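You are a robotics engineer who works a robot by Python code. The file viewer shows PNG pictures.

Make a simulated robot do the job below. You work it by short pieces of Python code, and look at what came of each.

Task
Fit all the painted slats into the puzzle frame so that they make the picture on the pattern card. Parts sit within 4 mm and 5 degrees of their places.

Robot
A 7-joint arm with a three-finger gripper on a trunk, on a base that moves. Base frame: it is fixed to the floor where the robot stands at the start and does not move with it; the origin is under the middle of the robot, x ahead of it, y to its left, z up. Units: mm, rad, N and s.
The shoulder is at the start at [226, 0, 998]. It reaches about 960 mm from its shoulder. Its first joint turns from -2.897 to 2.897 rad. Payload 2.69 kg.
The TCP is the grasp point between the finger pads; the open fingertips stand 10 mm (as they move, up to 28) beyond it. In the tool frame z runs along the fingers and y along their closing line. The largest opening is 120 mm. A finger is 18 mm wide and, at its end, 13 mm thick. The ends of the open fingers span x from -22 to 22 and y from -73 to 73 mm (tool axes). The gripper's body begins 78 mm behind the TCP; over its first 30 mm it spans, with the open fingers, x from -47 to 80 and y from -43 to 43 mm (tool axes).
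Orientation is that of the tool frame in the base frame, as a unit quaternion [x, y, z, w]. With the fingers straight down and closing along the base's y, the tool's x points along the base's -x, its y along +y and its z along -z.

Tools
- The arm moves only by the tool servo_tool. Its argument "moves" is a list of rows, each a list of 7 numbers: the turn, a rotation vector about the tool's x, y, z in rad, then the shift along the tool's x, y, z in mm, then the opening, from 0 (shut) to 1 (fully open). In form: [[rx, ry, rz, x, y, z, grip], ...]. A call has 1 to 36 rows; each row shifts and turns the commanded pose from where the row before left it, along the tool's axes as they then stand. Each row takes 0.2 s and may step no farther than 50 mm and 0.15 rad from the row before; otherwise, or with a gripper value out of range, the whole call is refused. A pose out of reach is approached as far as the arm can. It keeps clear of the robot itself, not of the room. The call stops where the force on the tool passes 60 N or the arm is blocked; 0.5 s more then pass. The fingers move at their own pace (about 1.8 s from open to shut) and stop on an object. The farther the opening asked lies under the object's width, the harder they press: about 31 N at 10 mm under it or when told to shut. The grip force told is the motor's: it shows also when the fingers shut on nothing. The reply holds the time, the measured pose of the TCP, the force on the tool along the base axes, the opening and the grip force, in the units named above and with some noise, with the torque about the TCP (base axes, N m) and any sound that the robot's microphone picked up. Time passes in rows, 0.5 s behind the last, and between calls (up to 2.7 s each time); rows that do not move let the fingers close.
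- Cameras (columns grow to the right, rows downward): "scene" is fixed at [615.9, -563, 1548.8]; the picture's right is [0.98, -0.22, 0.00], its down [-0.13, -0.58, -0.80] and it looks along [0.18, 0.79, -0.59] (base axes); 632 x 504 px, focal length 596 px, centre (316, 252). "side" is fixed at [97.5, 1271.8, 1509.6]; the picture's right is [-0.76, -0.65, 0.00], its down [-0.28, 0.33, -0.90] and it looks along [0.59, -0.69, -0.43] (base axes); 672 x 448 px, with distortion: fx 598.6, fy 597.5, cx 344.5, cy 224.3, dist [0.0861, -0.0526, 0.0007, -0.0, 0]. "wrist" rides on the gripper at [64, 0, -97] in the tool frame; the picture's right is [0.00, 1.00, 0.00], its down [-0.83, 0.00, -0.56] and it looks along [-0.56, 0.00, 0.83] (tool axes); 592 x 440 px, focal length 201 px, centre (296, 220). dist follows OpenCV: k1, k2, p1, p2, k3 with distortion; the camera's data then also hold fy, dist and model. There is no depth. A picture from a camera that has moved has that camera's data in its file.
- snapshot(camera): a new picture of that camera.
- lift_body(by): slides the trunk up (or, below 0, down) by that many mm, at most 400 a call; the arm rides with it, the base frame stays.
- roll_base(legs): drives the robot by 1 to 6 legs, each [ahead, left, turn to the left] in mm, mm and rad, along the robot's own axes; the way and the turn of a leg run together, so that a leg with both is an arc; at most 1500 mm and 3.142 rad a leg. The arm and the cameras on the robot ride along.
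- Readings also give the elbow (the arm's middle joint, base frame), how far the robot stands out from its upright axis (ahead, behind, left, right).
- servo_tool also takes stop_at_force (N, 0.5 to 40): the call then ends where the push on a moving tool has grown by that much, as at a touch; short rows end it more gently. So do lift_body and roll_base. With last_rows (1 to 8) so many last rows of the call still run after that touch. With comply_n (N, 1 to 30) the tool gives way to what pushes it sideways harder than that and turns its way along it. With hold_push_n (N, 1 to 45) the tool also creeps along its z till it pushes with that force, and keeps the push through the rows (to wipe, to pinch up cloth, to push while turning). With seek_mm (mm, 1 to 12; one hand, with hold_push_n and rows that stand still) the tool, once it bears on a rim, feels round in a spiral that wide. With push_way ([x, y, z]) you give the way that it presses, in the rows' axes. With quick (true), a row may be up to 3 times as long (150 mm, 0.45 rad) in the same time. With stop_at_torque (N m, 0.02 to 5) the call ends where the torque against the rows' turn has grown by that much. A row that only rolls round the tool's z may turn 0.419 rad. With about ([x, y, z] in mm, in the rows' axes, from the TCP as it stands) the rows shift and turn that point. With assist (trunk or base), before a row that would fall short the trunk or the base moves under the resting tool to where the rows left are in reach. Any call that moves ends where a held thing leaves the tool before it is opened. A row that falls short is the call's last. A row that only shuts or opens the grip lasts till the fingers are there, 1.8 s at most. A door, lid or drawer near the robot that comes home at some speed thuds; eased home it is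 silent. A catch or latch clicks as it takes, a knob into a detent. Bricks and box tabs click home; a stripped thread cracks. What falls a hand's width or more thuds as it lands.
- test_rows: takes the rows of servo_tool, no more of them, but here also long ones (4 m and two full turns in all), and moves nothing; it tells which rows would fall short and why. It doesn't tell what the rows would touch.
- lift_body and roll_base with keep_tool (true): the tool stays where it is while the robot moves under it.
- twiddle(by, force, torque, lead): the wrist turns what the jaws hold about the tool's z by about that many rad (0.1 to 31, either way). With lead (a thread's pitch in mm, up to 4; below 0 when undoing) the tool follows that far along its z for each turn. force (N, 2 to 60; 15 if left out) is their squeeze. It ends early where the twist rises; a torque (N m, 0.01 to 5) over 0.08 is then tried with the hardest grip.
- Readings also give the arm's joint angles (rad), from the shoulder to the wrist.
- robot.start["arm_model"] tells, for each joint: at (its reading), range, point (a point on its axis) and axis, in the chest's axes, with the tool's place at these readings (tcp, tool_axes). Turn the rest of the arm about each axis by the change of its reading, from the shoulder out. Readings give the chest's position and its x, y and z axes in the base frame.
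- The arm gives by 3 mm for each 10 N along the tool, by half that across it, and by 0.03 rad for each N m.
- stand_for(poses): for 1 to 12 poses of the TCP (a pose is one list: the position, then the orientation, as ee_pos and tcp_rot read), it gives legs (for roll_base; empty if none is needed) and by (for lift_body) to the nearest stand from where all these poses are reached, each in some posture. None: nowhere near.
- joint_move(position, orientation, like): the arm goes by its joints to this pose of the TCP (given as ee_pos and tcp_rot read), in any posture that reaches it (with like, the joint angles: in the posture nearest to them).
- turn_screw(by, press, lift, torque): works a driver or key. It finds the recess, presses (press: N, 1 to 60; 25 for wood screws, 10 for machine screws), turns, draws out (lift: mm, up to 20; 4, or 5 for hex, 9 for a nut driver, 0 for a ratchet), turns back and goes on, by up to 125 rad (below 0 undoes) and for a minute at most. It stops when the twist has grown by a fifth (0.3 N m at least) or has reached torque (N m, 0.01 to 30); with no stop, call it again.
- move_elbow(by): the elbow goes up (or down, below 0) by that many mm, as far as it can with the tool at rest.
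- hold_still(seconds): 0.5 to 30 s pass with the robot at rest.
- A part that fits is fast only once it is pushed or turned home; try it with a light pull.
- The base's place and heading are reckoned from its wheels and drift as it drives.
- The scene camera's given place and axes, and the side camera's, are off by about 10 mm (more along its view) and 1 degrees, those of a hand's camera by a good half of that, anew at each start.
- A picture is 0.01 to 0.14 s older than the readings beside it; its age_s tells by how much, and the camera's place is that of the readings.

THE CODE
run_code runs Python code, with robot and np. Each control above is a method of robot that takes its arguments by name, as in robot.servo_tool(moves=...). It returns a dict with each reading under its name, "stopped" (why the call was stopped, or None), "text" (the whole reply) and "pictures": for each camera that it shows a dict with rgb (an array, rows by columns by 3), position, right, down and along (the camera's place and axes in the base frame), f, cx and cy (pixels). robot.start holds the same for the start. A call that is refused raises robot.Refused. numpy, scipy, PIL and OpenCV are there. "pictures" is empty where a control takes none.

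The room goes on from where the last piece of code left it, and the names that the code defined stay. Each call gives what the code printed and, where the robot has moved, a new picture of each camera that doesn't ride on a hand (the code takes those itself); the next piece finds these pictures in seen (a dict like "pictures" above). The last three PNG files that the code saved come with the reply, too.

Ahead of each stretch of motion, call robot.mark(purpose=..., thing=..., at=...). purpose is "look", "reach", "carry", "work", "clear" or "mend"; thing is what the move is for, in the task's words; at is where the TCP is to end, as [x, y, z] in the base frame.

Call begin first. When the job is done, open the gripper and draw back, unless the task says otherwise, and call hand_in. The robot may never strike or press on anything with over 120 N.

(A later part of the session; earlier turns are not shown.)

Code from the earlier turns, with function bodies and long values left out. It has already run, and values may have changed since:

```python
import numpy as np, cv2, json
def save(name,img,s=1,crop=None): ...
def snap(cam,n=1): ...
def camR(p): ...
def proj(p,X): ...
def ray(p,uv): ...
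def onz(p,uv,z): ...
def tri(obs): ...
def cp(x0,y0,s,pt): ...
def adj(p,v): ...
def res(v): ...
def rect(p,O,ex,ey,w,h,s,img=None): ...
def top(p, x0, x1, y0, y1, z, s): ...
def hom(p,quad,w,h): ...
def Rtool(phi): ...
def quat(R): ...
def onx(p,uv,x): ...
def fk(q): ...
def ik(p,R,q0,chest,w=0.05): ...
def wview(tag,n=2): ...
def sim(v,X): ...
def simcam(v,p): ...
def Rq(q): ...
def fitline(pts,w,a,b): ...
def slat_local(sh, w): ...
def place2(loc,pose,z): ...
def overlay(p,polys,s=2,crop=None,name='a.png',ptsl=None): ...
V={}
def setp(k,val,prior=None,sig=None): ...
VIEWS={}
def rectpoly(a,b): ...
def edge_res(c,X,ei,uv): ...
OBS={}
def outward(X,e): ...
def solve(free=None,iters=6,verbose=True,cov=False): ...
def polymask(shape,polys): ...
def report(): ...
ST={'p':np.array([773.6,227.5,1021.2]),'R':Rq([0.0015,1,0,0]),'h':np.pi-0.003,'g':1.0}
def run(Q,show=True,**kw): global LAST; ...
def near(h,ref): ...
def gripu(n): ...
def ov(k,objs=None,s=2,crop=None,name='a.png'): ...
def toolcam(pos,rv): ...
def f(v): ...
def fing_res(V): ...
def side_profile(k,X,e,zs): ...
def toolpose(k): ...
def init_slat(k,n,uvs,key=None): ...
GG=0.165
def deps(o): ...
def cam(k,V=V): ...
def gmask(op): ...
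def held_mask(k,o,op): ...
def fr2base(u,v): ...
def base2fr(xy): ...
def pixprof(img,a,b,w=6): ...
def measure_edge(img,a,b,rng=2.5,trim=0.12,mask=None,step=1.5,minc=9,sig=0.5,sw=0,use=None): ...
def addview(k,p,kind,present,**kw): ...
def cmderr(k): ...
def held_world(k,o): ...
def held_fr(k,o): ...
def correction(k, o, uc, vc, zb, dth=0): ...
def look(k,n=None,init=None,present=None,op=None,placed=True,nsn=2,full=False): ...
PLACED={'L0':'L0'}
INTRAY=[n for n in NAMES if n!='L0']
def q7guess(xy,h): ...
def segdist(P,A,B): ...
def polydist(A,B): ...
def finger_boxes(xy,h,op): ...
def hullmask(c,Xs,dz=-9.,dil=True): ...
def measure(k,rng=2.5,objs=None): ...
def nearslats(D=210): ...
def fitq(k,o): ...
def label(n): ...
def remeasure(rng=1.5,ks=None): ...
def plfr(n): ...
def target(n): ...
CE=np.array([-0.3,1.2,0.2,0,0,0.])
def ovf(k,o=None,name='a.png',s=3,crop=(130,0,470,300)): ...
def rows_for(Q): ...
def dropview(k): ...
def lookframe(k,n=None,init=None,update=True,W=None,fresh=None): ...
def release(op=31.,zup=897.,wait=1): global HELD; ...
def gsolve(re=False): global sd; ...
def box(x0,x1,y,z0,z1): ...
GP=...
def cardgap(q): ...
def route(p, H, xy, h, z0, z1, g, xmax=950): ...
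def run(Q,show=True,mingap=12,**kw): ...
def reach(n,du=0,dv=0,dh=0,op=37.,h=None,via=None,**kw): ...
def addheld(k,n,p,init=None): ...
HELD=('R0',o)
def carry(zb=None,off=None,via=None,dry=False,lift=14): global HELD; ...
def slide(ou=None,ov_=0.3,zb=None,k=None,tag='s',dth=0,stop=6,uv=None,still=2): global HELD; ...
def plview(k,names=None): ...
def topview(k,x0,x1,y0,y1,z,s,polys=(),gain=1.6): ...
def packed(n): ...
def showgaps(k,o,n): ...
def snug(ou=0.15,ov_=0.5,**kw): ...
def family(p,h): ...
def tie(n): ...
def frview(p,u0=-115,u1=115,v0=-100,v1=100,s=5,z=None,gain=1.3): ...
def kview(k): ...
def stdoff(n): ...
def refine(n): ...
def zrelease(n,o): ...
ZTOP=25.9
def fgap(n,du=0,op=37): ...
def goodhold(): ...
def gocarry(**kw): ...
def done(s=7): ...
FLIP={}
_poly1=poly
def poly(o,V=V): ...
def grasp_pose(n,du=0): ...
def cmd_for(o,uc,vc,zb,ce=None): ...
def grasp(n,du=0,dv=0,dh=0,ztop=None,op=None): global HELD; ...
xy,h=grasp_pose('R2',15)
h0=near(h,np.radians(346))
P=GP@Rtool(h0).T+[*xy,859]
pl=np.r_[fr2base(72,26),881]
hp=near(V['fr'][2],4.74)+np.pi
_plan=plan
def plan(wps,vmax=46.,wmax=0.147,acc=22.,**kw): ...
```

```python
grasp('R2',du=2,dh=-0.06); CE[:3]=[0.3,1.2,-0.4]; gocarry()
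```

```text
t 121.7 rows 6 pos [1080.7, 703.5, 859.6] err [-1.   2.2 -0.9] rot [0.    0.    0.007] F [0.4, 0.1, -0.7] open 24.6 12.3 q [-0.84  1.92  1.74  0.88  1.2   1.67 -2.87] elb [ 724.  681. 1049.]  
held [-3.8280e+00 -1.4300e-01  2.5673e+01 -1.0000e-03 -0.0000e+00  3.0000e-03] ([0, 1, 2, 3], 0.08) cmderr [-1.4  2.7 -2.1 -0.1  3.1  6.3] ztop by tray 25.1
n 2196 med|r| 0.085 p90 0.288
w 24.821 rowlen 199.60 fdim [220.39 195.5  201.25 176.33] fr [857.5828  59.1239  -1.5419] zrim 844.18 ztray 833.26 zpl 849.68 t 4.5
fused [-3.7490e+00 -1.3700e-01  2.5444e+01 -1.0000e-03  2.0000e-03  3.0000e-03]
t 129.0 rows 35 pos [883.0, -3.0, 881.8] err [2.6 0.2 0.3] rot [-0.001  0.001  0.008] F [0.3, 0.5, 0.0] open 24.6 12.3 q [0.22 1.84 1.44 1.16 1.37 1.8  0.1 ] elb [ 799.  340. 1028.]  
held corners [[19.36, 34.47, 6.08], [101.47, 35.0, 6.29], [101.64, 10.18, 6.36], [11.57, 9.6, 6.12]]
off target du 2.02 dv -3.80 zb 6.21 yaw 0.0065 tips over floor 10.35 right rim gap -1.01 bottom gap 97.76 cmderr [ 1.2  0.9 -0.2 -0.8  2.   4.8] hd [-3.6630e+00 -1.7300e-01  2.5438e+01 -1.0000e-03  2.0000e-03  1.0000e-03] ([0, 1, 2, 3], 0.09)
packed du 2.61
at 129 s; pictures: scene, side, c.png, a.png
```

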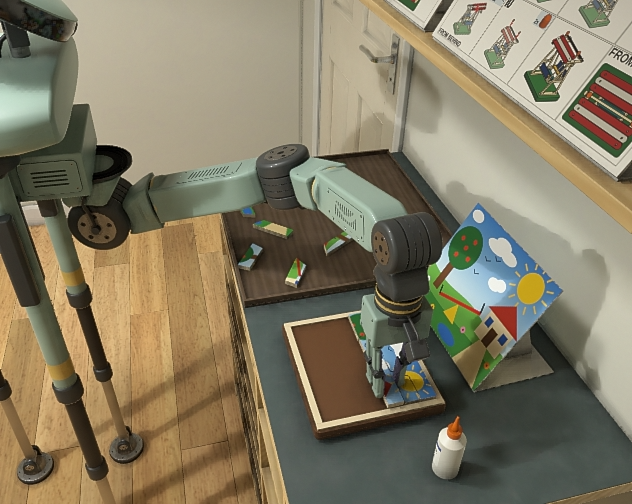

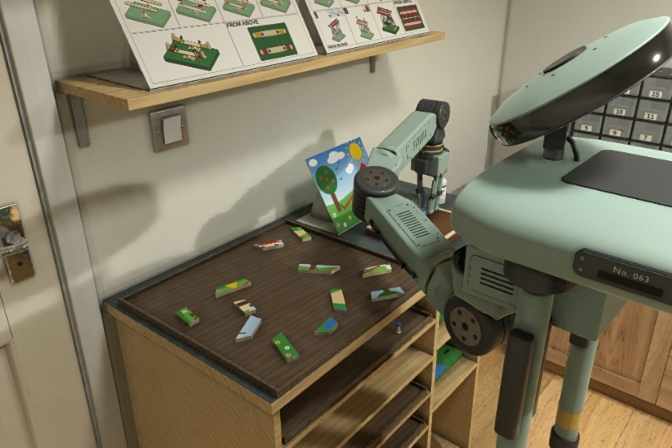

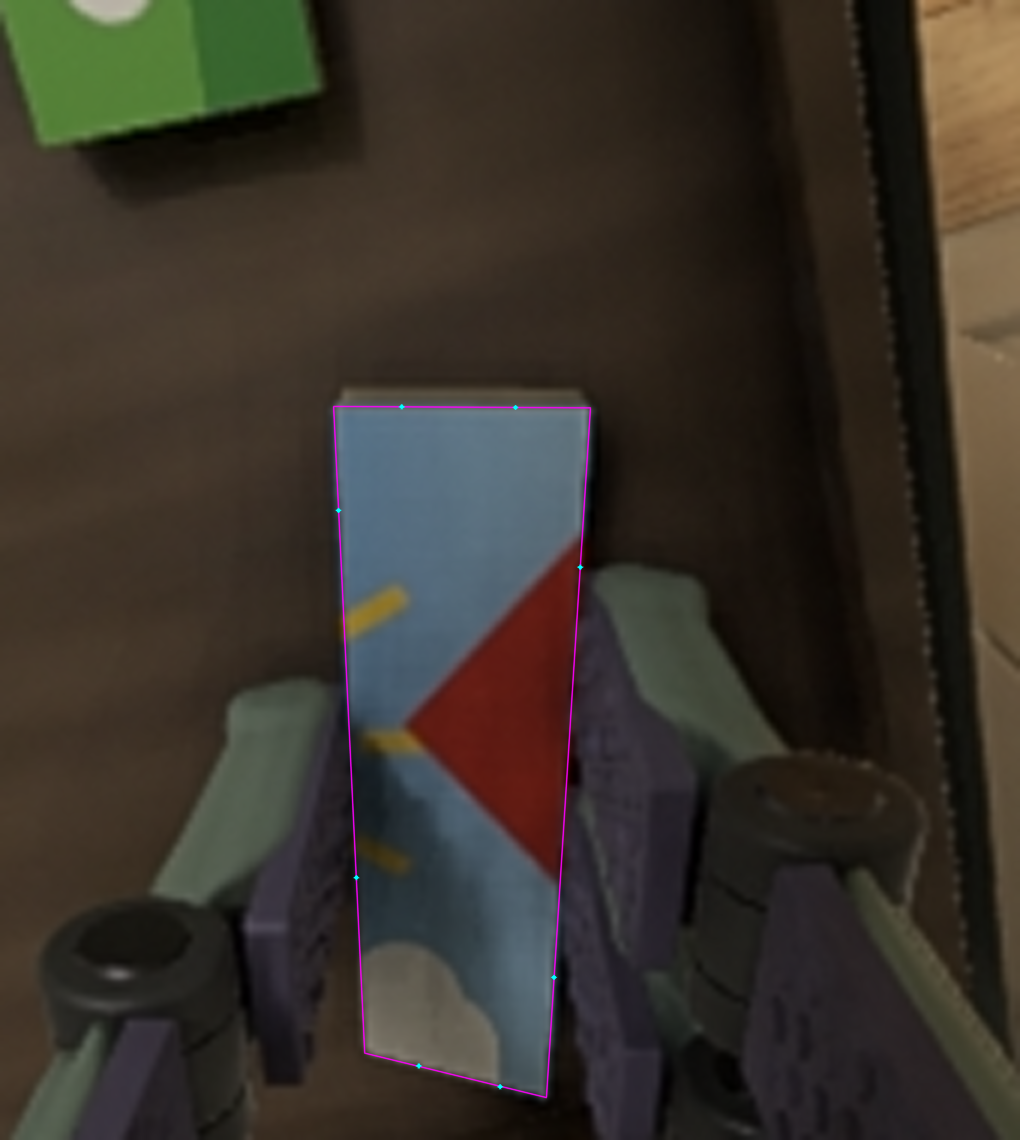

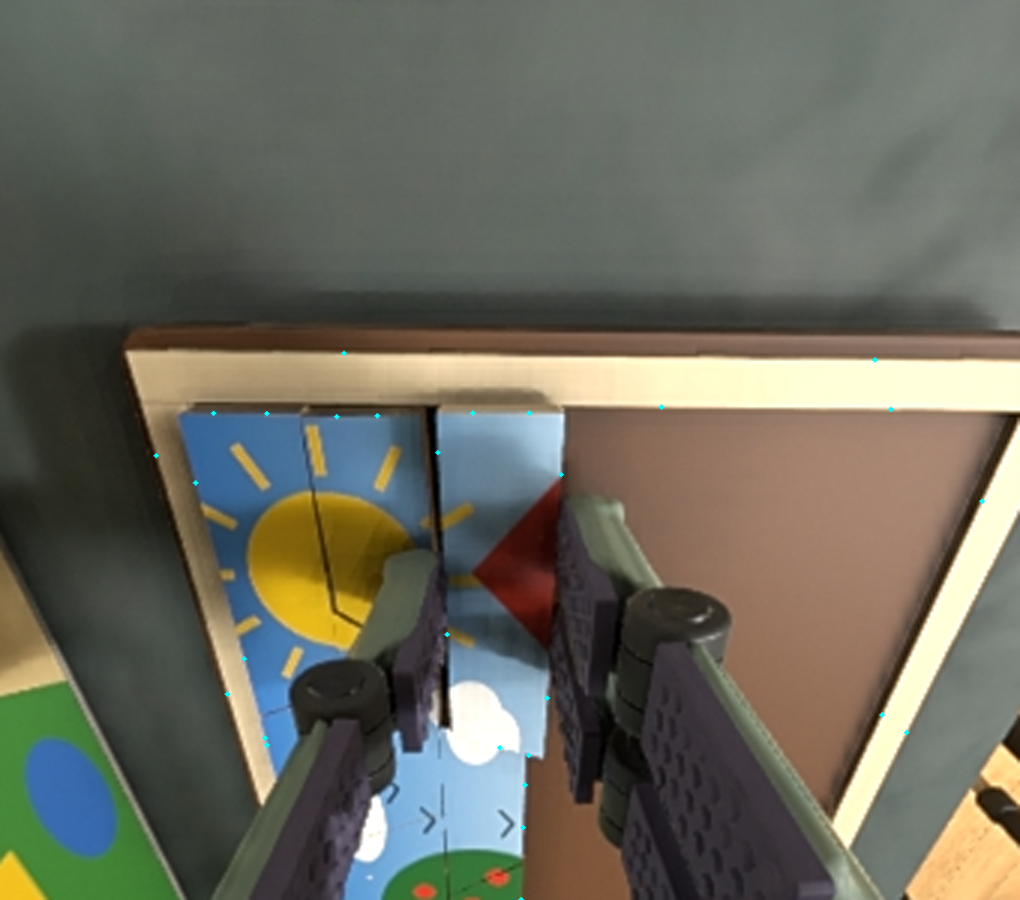

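```python
def okdrop(minrim=0.45):
    n,o=HELD; k=o[1][2:]; H=held_fr(k,o); a,b=V['fdim'][2:]/2; uc,vc,s=target(n); F=np.array(LAST.get('mean force',LAST['wrist_force']))
    ok=(a-H[:,0].max()>minrim) and (H[:,0].min()+a>0.1) and H[:,1].min()+b>0.8 and abs(H[:,1].mean()-vc)<1.3 and np.linalg.norm(F)<2.0 and not LAST['stopped'] and H[:,2].mean()<7.3
    if not ok: print('NOT RELEASED')
    return ok
snug(ou=-0.7,ov_=0.8)
if okdrop(): done()
```

```text
move [ 4.518  2.045 -0.701 -0.007]
t 130.0 rows 4 pos [888.3, -2.2, 881.6] err [ 3.4 -1.   0.8] rot [-0.001  0.004  0.006] F [-0.5, 0.4, -0.8] open 24.6 12.0 q [0.22 1.84 1.44 1.15 1.37 1.8  0.12] elb [ 799.  339. 1028.]  
meanF [-0.89, 0.12, 0.57] torque [-0.03, 0.04, 0.02]
held corners [[18.02, 39.47, 5.91], [100.13, 39.4, 6.11], [100.11, 14.58, 6.24], [10.04, 14.65, 6.02]]
off target du 0.57 dv 0.91 zb 6.07 yaw -0.0007 tips over floor 10.24 right rim gap 0.50 bottom gap 102.75 cmderr [ 1.4  0.4  0.4 -1.7  4.4  4.5] hd [-3.7030e+00 -1.2200e-01  2.5464e+01 -1.0000e-03  1.0000e-03  2.0000e-03] ([0, 1, 2, 3], 0.08)
packed du 1.18
t 131.6 rows 5 pos [887.6, -1.3, 897.6] err [ 2.7 -0.1  0.6] rot [-0.001  0.004  0.006] F [-0.8, 0.5, 0.5] open 31.1 0.0 q [0.24 1.86 1.43 1.12 1.36 1.82 0.13] elb [ 797.  334. 1038.]  
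placed [[17.95, 38.28], [100.06, 39.07], [100.3, 14.25], [10.23, 13.38]] ([1, 2], 0.01) half [100.62  88.17]
n 2294 med|r| 0.084 p90 0.285
w 24.821 rowlen 199.61 fdim [220.38 195.5  201.26 176.34] fr [857.5906  59.1128  -1.542 ] zrim 844.19 ztray 833.26 zpl 849.69 t 5.2
at 132 s; pictures: scene, side, a.png, b.png
```

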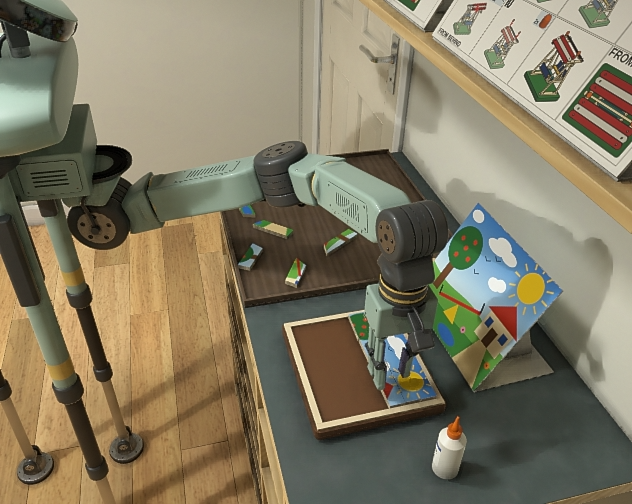

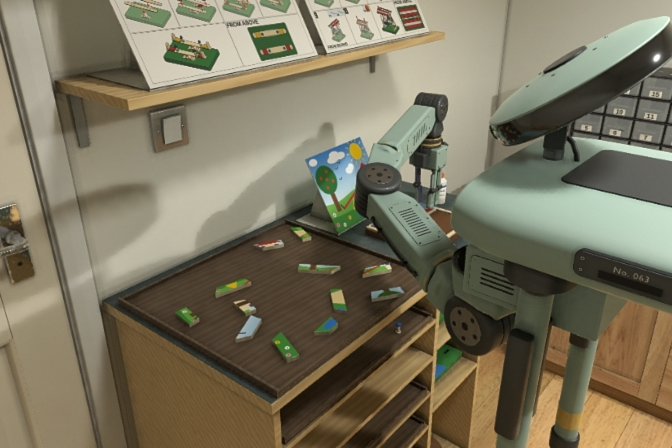

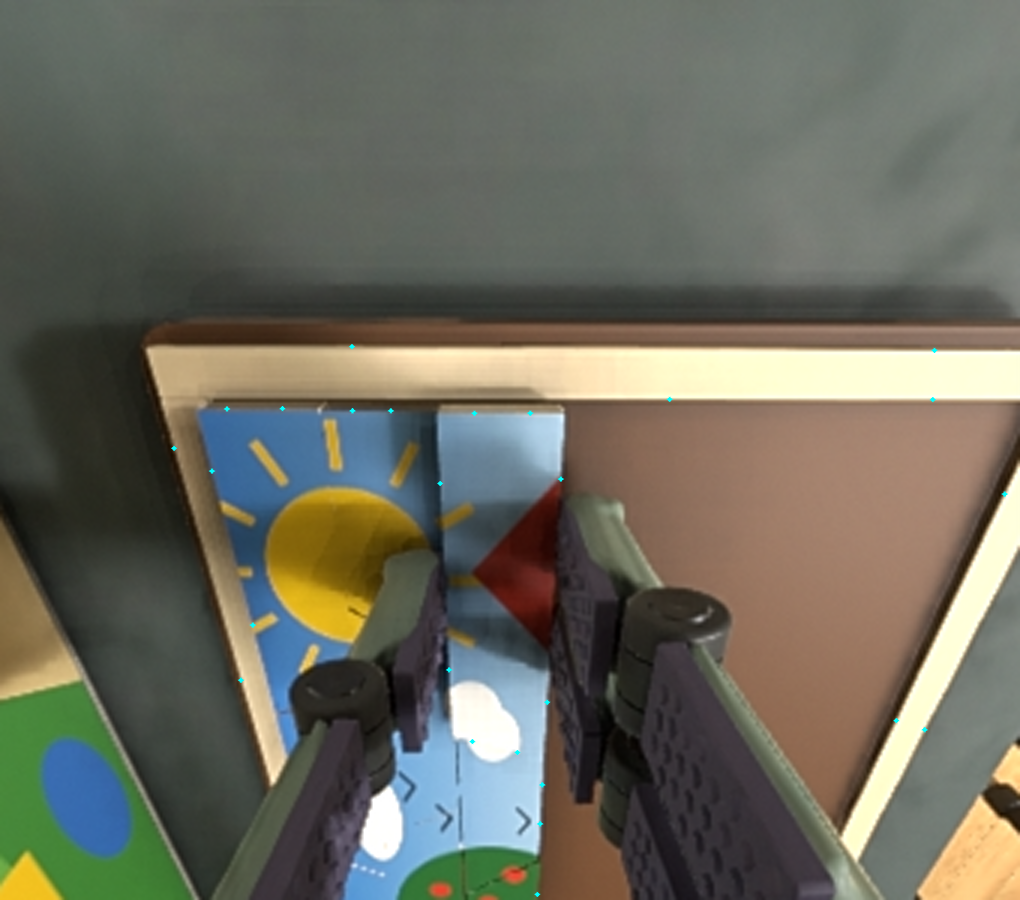

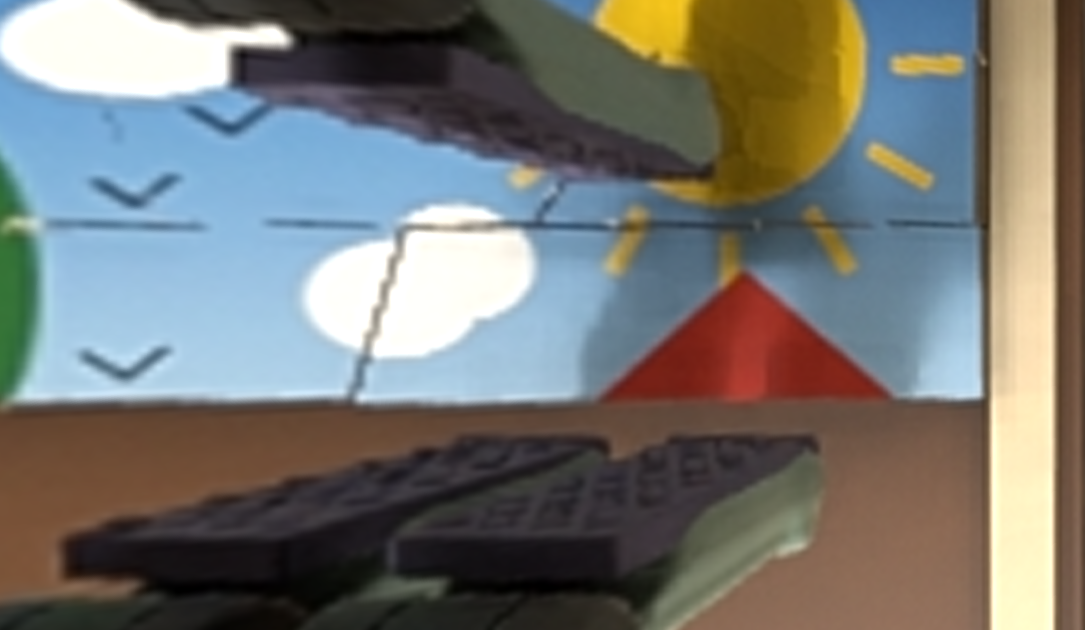

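```python
xy,h=grasp_pose('L3',12); print(np.vstack(finger_boxes(xy,h,32))[:,0].min(),V['shL3'])
reach('L3',du=12,op=32,dv=-0.5); refine('L3')
xy,h=grasp_pose('L3',12); xy=xy-0.5*np.array([-np.sin(h),np.cos(h)])
save('b.png',topview('rL3',680,790,320,440,834.5,7,finger_boxes(xy,h,32)+[poly(('tr','L3'))[:,:2]]))
save('c.png',snap('scene',4)['rgb']*1.2,9,(335,300,455,420))
```

```text
706.8043808207352 [-34.92432077  38.87201132  30.96100303 -34.90871698]
t 136.2 rows 21 pos [736.4, 387.3, 878.4] err [-1.1 -0.6 -0.8] rot [ 0.003 -0.001  0.006] F [1.0, 0.3, 0.0] open 31.1 0.0 q [-1.13  1.95  1.05  2.39  0.94  1.62 -2.41] elb [ 637.  734. 1078.]  
fit ([0, 1, 2, 3], 0.15) cmderr [-2.1  0.2 -1.5  2.1 -2.6  4.2] camd [ 0.2 -1.3  0.9]
n 2300 med|r| 0.086 p90 0.29
w 24.815 rowlen 199.55 fdim [220.38 195.5  201.26 176.34] fr [857.5907  59.1526  -1.542 ] zrim 844.14 ztray 833.23 zpl 849.67 t 4.6
L3 [-34.94  38.89  30.97 -34.92] ([0, 1, 2, 3], 0.1) [-2.1  0.2 -1.5  2.1 -2.7  4.2]
at 136 s; pictures: scene, side, a.png, b.png, c.png
```

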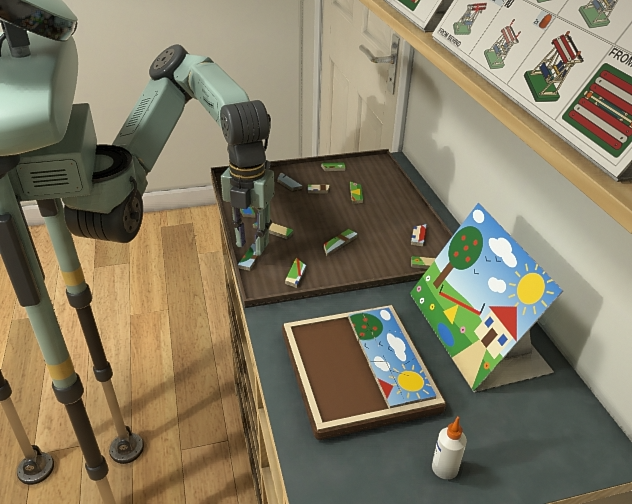

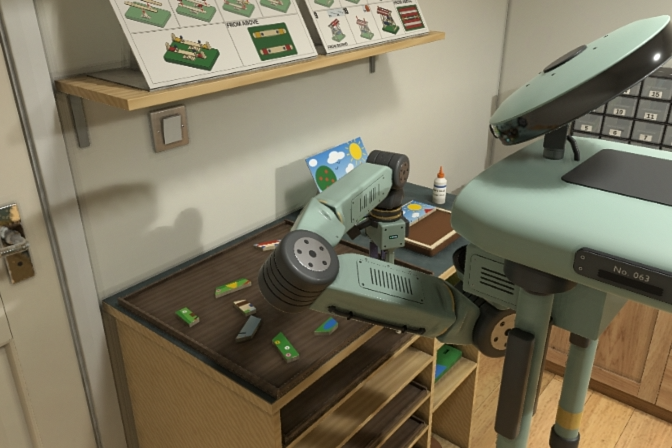

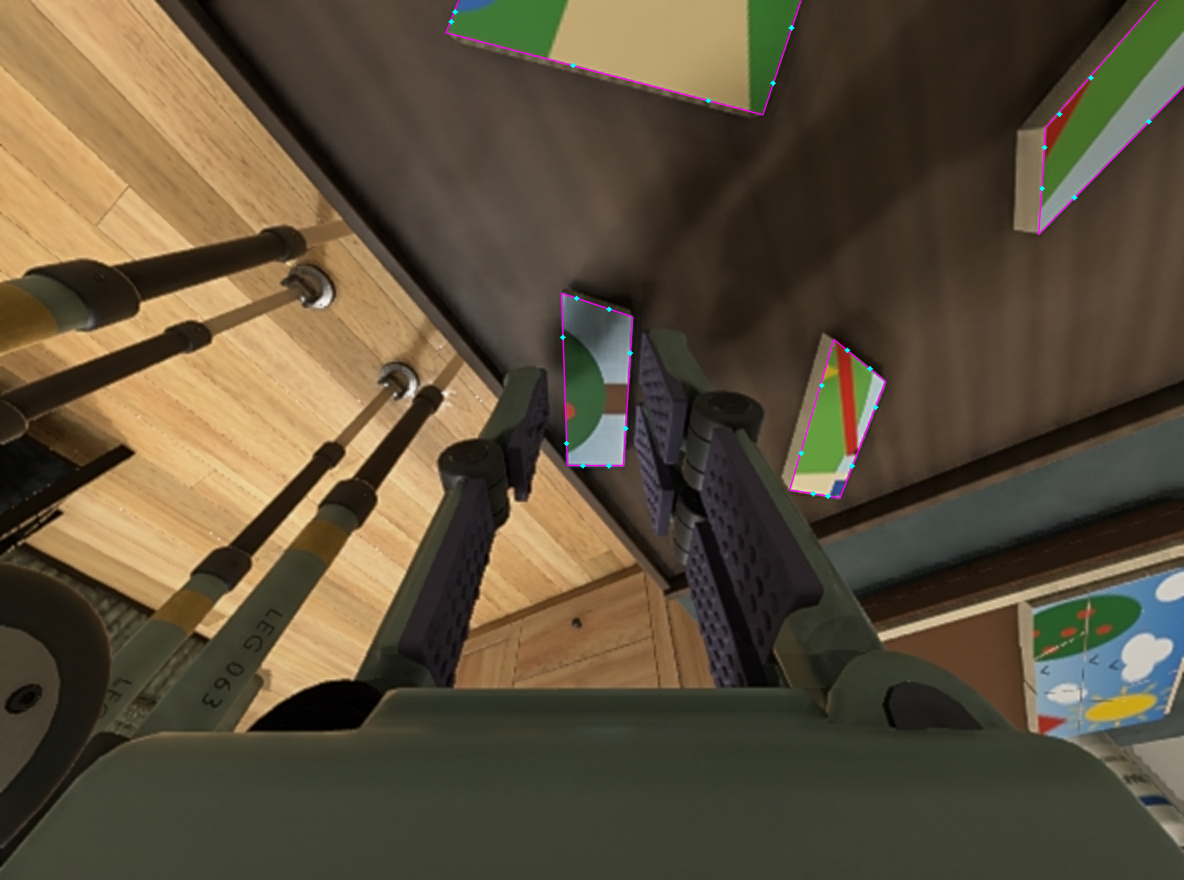

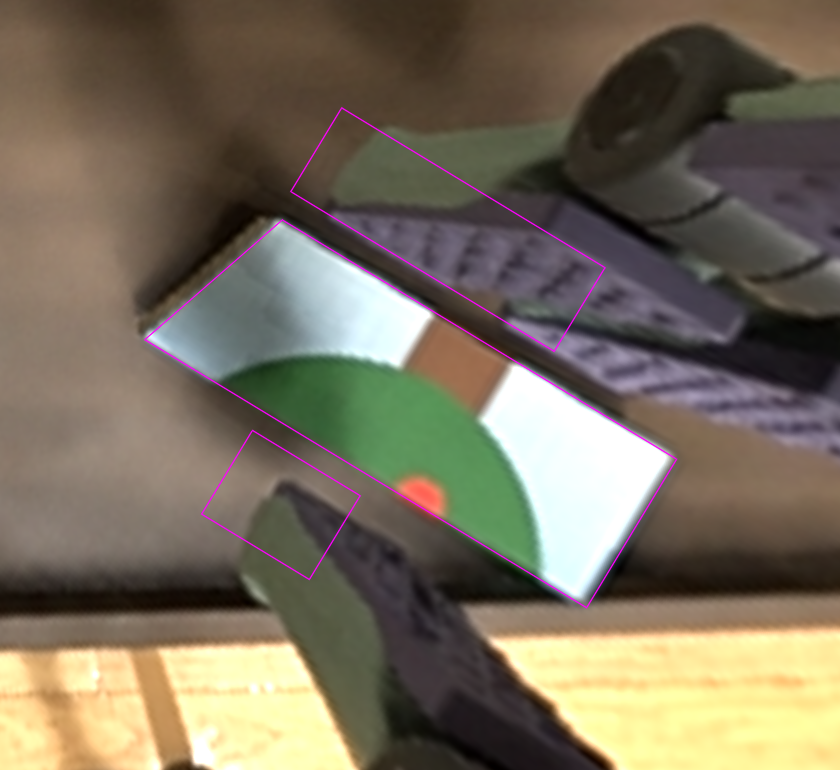

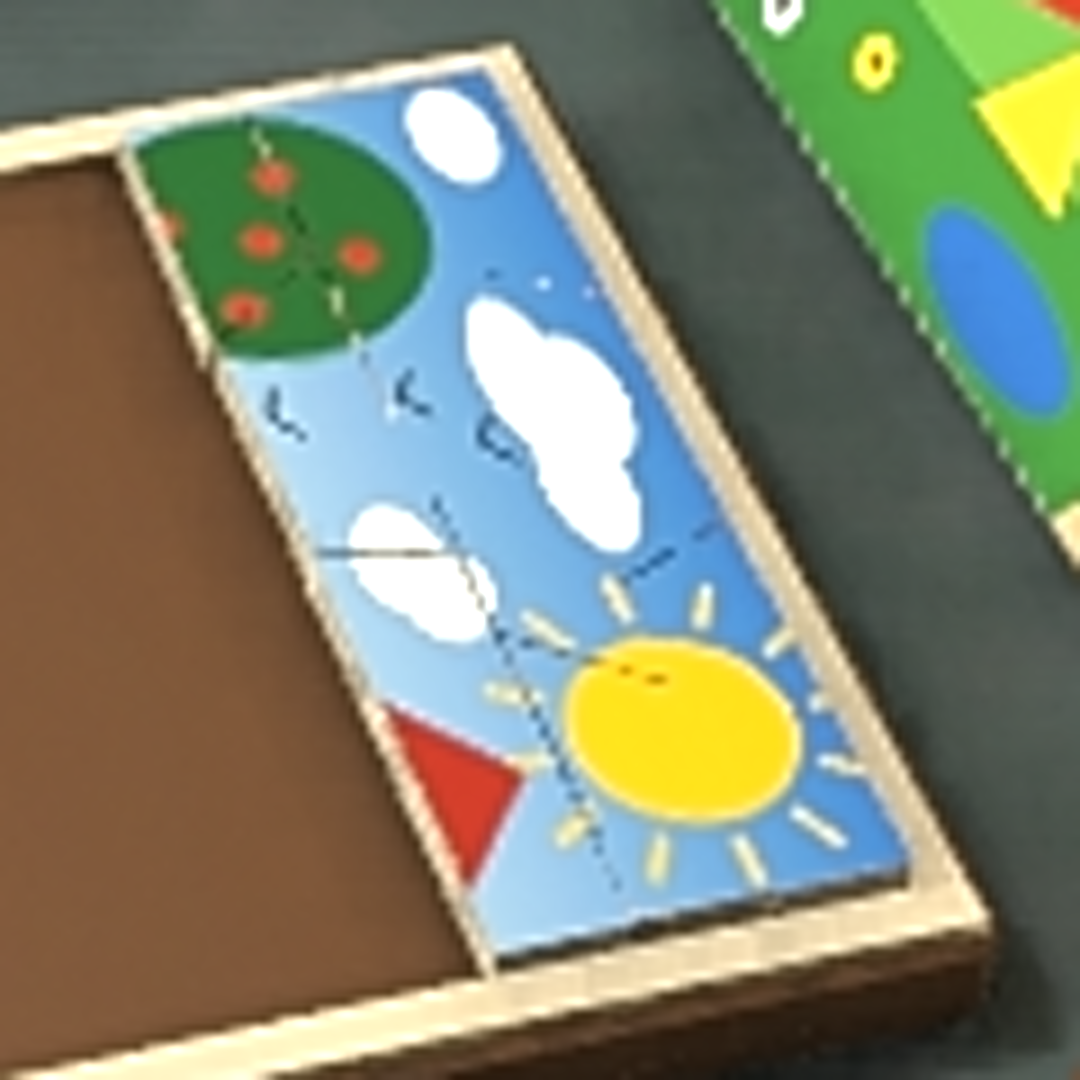

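```python
ZTOP=26.1
grasp('L3',du=12,dv=-0.5); CE[:3]=[0.5,1.3,-0.3]; gocarry()
```

```text
t 138.2 rows 6 pos [739.2, 388.0, 858.7] err [-0.4  0.3 -1.7] rot [-0.003  0.001  0.008] F [0.5, -0.5, 0.2] open 24.4 12.9 q [-1.13  1.93  1.1   2.42  0.99  1.58 -2.41] elb [ 638.  736. 1070.]  
held [-1.0314e+01 -7.4000e-02  2.6137e+01  1.0000e-03 -0.0000e+00 -2.0000e-03] ([0, 1, 2, 3], 0.06) cmderr [-1.9  0.1 -1.7 -5.  -0.4  6. ] ztop by tray 25.52
n 2334 med|r| 0.086 p90 0.289
w 24.810 rowlen 199.55 fdim [220.38 195.5  201.26 176.34] fr [857.5884  59.1499  -1.542 ] zrim 844.15 ztray 833.22 zpl 849.68 t 4.6
fused [-1.0167e+01 -7.6000e-02  2.5841e+01  1.0000e-03  3.0000e-03 -3.0000e-03]
t 143.3 rows 24 pos [854.5, 110.6, 881.3] err [ 1.1 -0.2 -0.1] rot [0.003 0.003 0.008] F [-0.7, 0.1, -0.1] open 24.4 12.1 q [-0.13  1.82  1.33  1.62  1.3   1.79 -0.02] elb [ 819.  456. 1029.]  
held corners [[-96.75, 10.85, 4.87], [-22.95, 11.27, 5.2], [-30.7, -13.59, 5.25], [-96.59, -13.96, 4.95]]
off target du 3.94 dv -2.69 zb 5.07 yaw 0.0057 tips over floor 9.71 right rim gap 123.57 bottom gap 74.21 cmderr [ 1.3 -0.1 -0.7  1.   4.   4.2] hd [-1.0112e+01 -8.0000e-02  2.5952e+01  1.0000e-03  6.0000e-03 -4.0000e-03] ([0, 1, 2, 3], 0.84)
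packed du 3.95
at 143 s; pictures: scene, side, c.png, a.png
```

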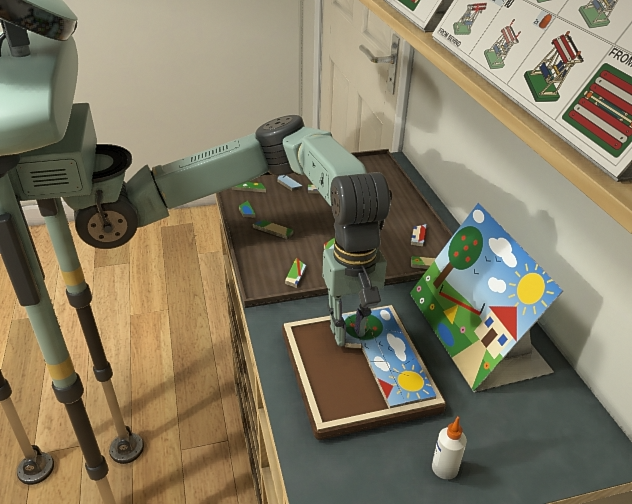

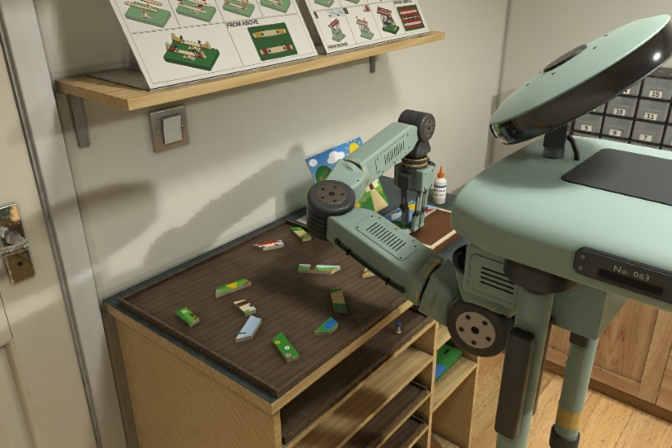

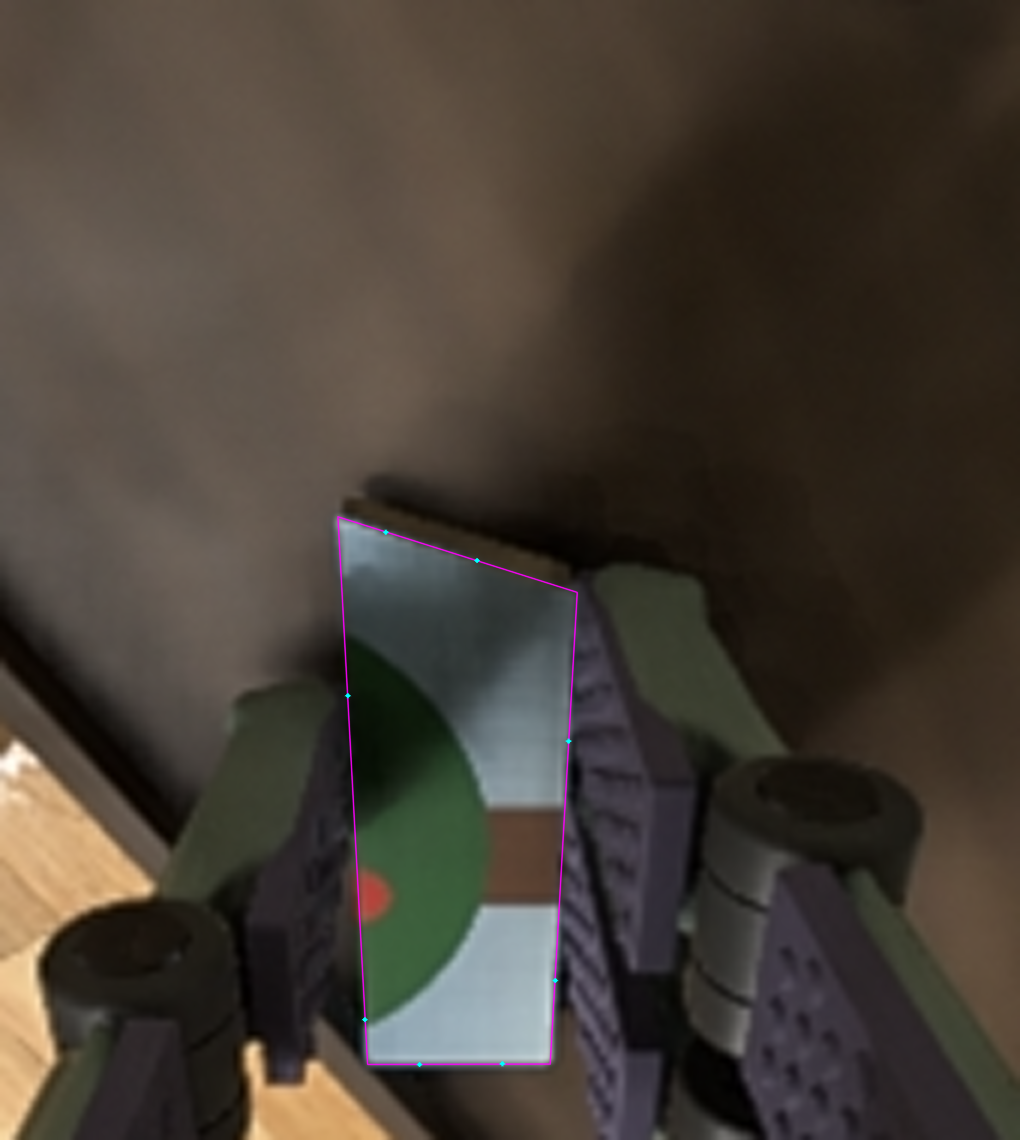

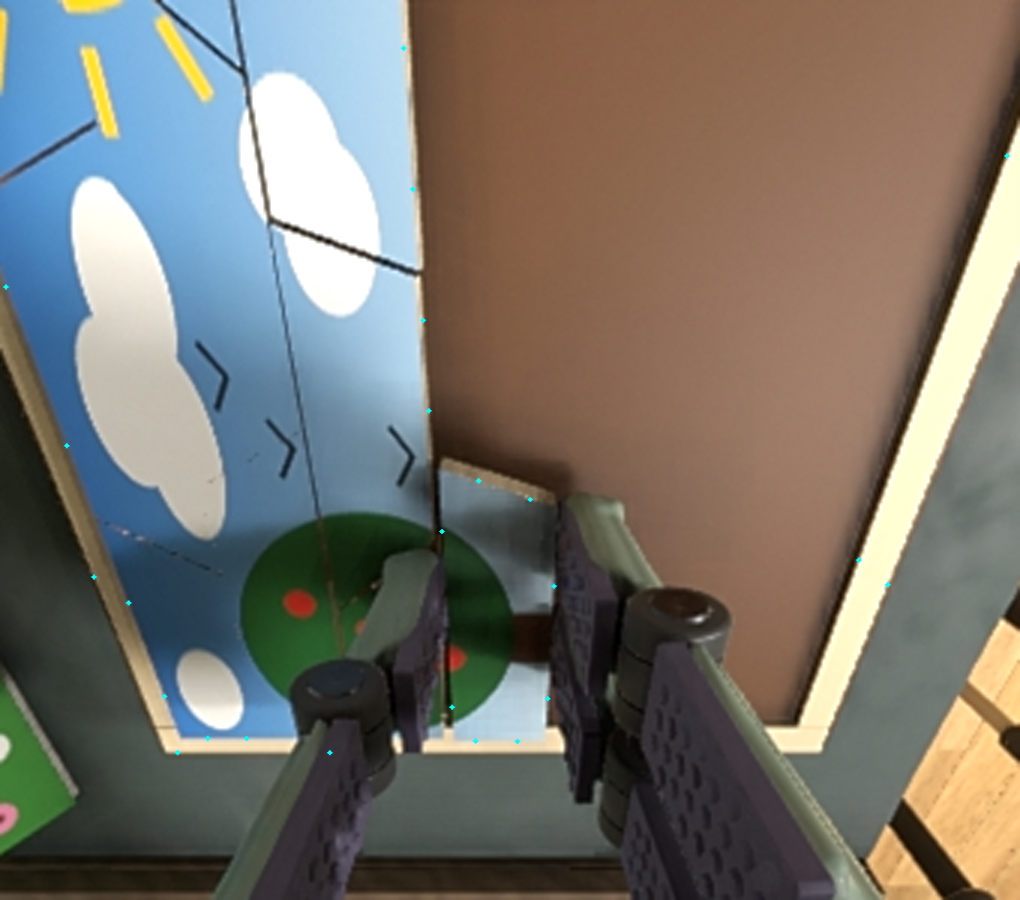

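```python
snug(ou=-0.6,ov_=0.75)
if okdrop(): done()
```

```text
move [ 3.283  3.448 -0.069 -0.006]
t 144.5 rows 4 pos [857.5, 114.7, 881.2] err [ 0.8  0.5 -0.1] rot [0.003 0.003 0.013] F [-0.1, -0.3, -0.3] open 24.4 12.3 q [-0.14  1.82  1.33  1.63  1.3   1.8  -0.02] elb [ 819.  463. 1026.]  
meanF [0.16, -0.01, 0.07] torque [-0.02, -0.03, 0.01]
held corners [[-100.84, 13.53, 4.68], [-27.03, 13.71, 4.6], [-34.86, -11.12, 4.66], [-100.77, -11.28, 4.73]]
off target du -0.19 dv -0.12 zb 4.67 yaw 0.0023 tips over floor 9.01 right rim gap 127.66 bottom gap 76.89 cmderr [ 0.5  0.2 -1.4  1.   2.8 10.1] hd [-1.0527e+01 -1.1100e-01  2.5660e+01  1.0000e-03 -0.0000e+00 -0.0000e+00] ([0, 1, 2, 3], 0.68)
packed du -0.18
NOT RELEASED
at 145 s; pictures: scene, side, a.png
```

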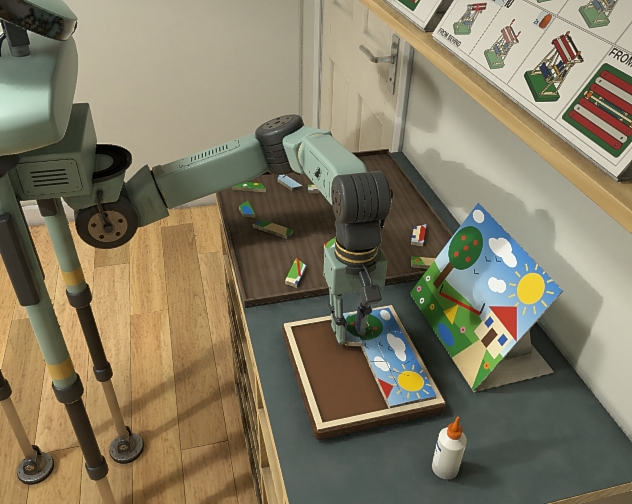

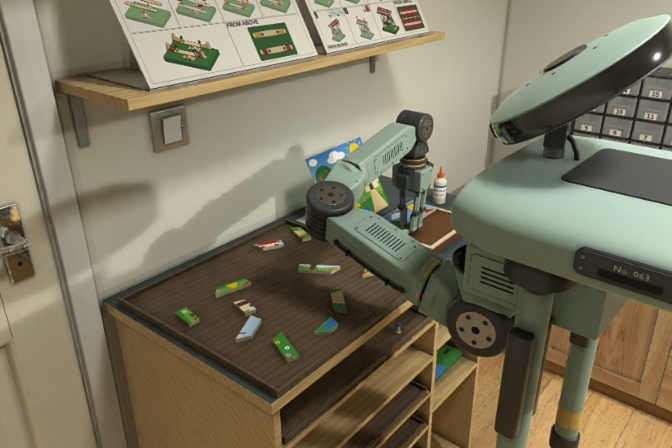

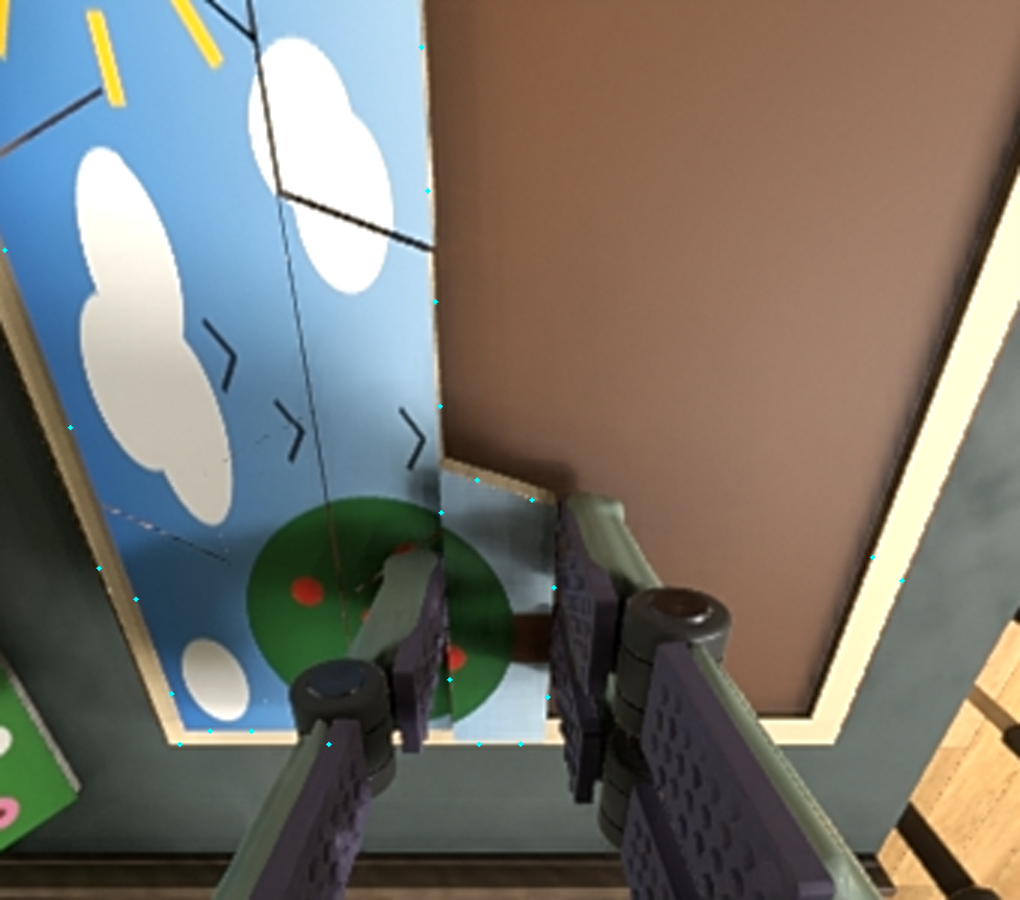

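```python
def addheld(k,n,p,init=None):
    key=n+k; o=('hd',key); v=np.array(init,float)
    VIEWS[k+'h']=dict(p=p,kind='wrist',tool=True,present={},objs=[o]); setp('cam'+k+'h',np.zeros(6),sig=1e-4)
    if k[0]=='g':
        setp('hd'+key,v,prior=[v[0],-0.15,v[2],0,0,0],sig=[5,1.,1.0,.004,.004,.02])
        for rng in(4,2,1.5):
            measure(k+'h',rng); solve(['hd'+key],verbose=False)
    else:
        g=V['hd'+n+'g'+n]; setp('hd'+key,g,sig=[.03,.06,.03,.001,.001,.002]); measure(k+'h',1.2)
        if (k+'h',o) in OBS:
            E,U,Wt=OBS[(k+'h',o)]; OBS[(k+'h',o)]=(E,U,Wt*0.3)
        solve(['hd'+key],verbose=False)
    return o
for k in('cL3','sL3'): o=addheld(k,'L3',VIEWS[k]['p'],np.zeros(6))
HELD=('L3',o); showgaps('sL3',o,'L3')
for m in('L0','L1','L2'): print(m,plfr(m).round(2).tolist())
save('a.png',np.hstack([VIEWS[k]['p']['rgb'][200:260,170:400] for k in('sL3',)])*1.2,6)
```

```text
held corners [[-100.51, 13.44, 4.41], [-26.7, 13.75, 4.53], [-34.49, -11.09, 4.56], [-100.39, -11.37, 4.45]]
off target du 0.17 dv -0.15 zb 4.49 yaw 0.0043 tips over floor 9.01 right rim gap 127.33 bottom gap 76.79 cmderr [ 0.5  0.2 -1.4  1.   2.8 10.1] hd [-1.0172e+01 -8.2000e-02  2.5837e+01  1.0000e-03  3.0000e-03 -2.0000e-03] ([0, 1, 2, 3], 0.76)
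packed du 0.18
L0 [[-100.32, 87.83], [-35.86, 87.92], [-49.81, 63.09], [-100.28, 63.02]]
L1 [[-99.67, 62.19], [-27.73, 62.19], [-15.87, 37.38], [-99.66, 37.38]]
L2 [[-100.06, 38.3], [-59.59, 38.25], [-41.55, 13.41], [-100.09, 13.49]]
at 145 s; pictures: a.png
```

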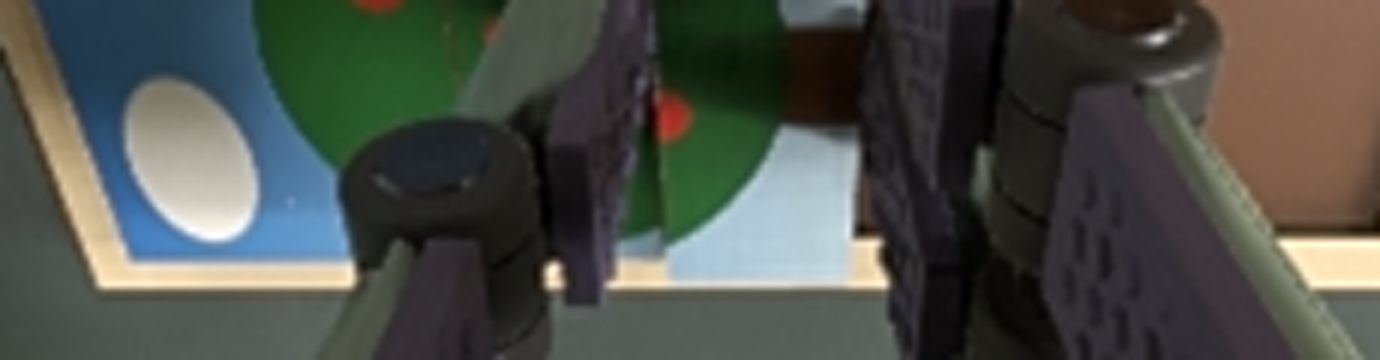

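```python
def release(op=31.,zup=897.,wait=1,nudge=None):
    global HELD
    n,o=HELD; k=o[1][2:]; X=held_world(k,o); e=X[1]-X[0]+X[2]-X[3]; q=np.r_[ST['p'],ST['h']]; g=op/120; pre=[]; d=np.zeros(2)
    if nudge is not None:
        d=fr2base(*nudge[:2])-fr2base(0,0); q[:2]+=d; q[2]+=nudge[2]; pre=[(*q,GG)]*3
    robot.mark(purpose='clear',thing=label(n),at=[*q[:2],zup])
    up=plan([(*ST['p'][:2],zup,q[3],g)],acc=14); up[:,:2]=q[:2]; up[:,4]=g
    run(pre+[(*q,g)]*(1+wait)+list(up)); HELD=None
    setp('pl'+n,[*(X.mean(0)[:2]+d),np.arctan2(e[1],e[0])],sig=[1.5,1.5,.03]); PLACED[n]=n
    k='d'+n; lookframe(k,fresh=n)
    print('placed',plfr(n).round(2).tolist(),fitq(k,('pl',PLACED[n])),'half',(V['fdim'][2:]/2).round(2))
def done(s=7,**kw):
    n=HELD[0]; release(**kw); gsolve(); uc=base2fr(ST['p']); u0=int(np.clip(uc[0]-95,-115,-40)); v0=int(np.clip(uc[1]-45,-100,10))
    save('b.png',frview(kview('d'+n),u0,u0+155,v0,v0+90,s))
done(nudge=(0.55,0.5,0.3))
```

```text
t 146.6 rows 7 pos [857.6, 113.5, 896.2] err [ 0.4 -0.2 -0.8] rot [-0.     0.003  0.002] F [-0.1, -0.5, 0.5] open 31.2 0.1 q [-0.13  1.84  1.31  1.6   1.28  1.82  0.  ] elb [ 815.  464. 1036.]  
placed [[-99.97, 13.78], [-26.16, 14.18], [-33.92, -10.67], [-99.82, -11.03]] ([1, 2, 3], 0.22) half [100.63  88.17]
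n 2442 med|r| 0.085 p90 0.289
w 24.812 rowlen 199.53 fdim [220.38 195.49 201.26 176.34] fr [857.6072  59.1831  -1.542 ] zrim 844.15 ztray 833.25 zpl 849.68 t 6.7
at 147 s; pictures: scene, side, b.png
```

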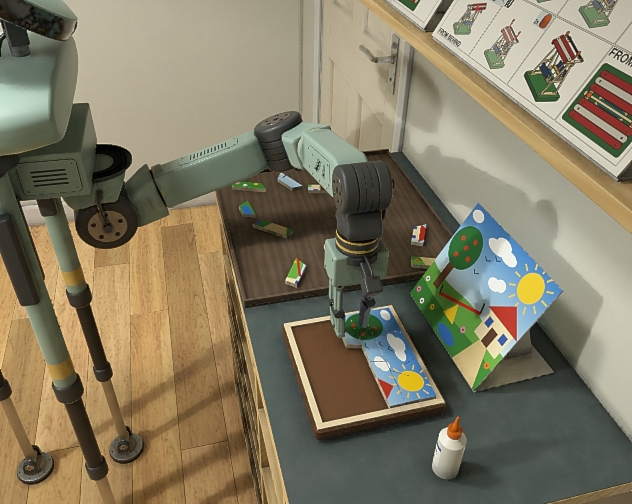

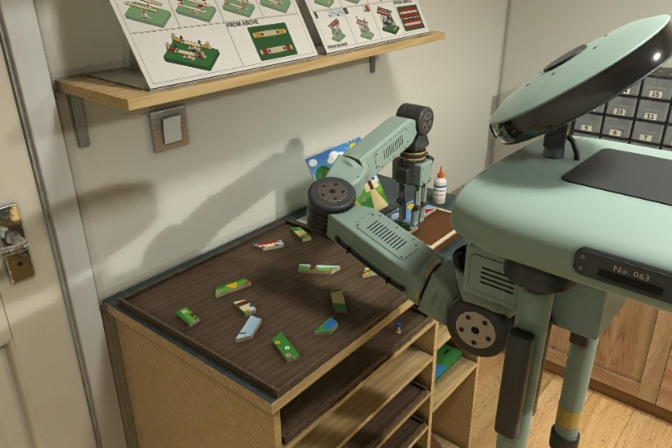

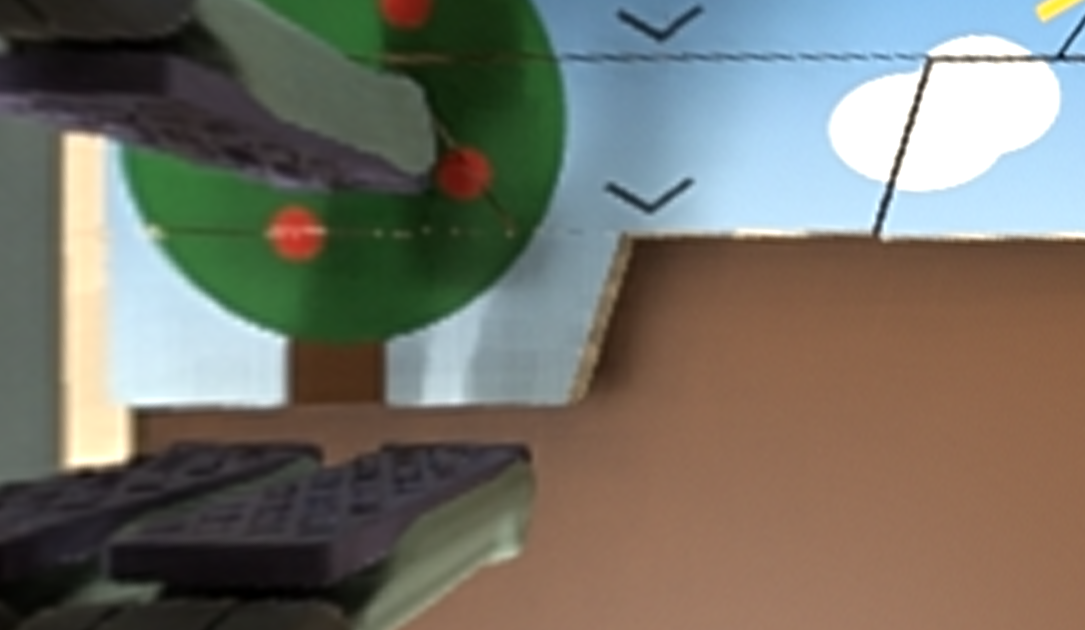

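```python
print(fgap('M3')); reach('M3'); refine('M3')
```

```text
(np.float64(18.4), 'R4')
t 152.6 rows 28 pos [857.8, 649.0, 877.0] err [-3.8  0.9 -2.3] rot [0.001 0.002 0.008] F [0.6, -0.3, 0.0] open 35.8 0.1 q [-1.51  1.92  1.32  1.92  1.16  1.68 -2.53] elb [ 526.  781. 1059.]  
fit ([0, 1, 2, 3], 0.18) cmderr [-4.7  1.1 -1.7  1.3  1.3  8.1] camd [0.4 0.1 1.2]
n 2428 med|r| 0.084 p90 0.291
w 24.806 rowlen 199.49 fdim [220.38 195.49 201.26 176.35] fr [857.6118  59.1874  -1.5419] zrim 844.11 ztray 833.20 zpl 849.66 t 4.8
M3 [-29.96  24.95  42.87 -37.87] ([0, 1, 2, 3], 0.19) [-4.6  1.1 -1.7  0.9  1.2  8. ]
at 153 s; pictures: scene, side, a.png
```

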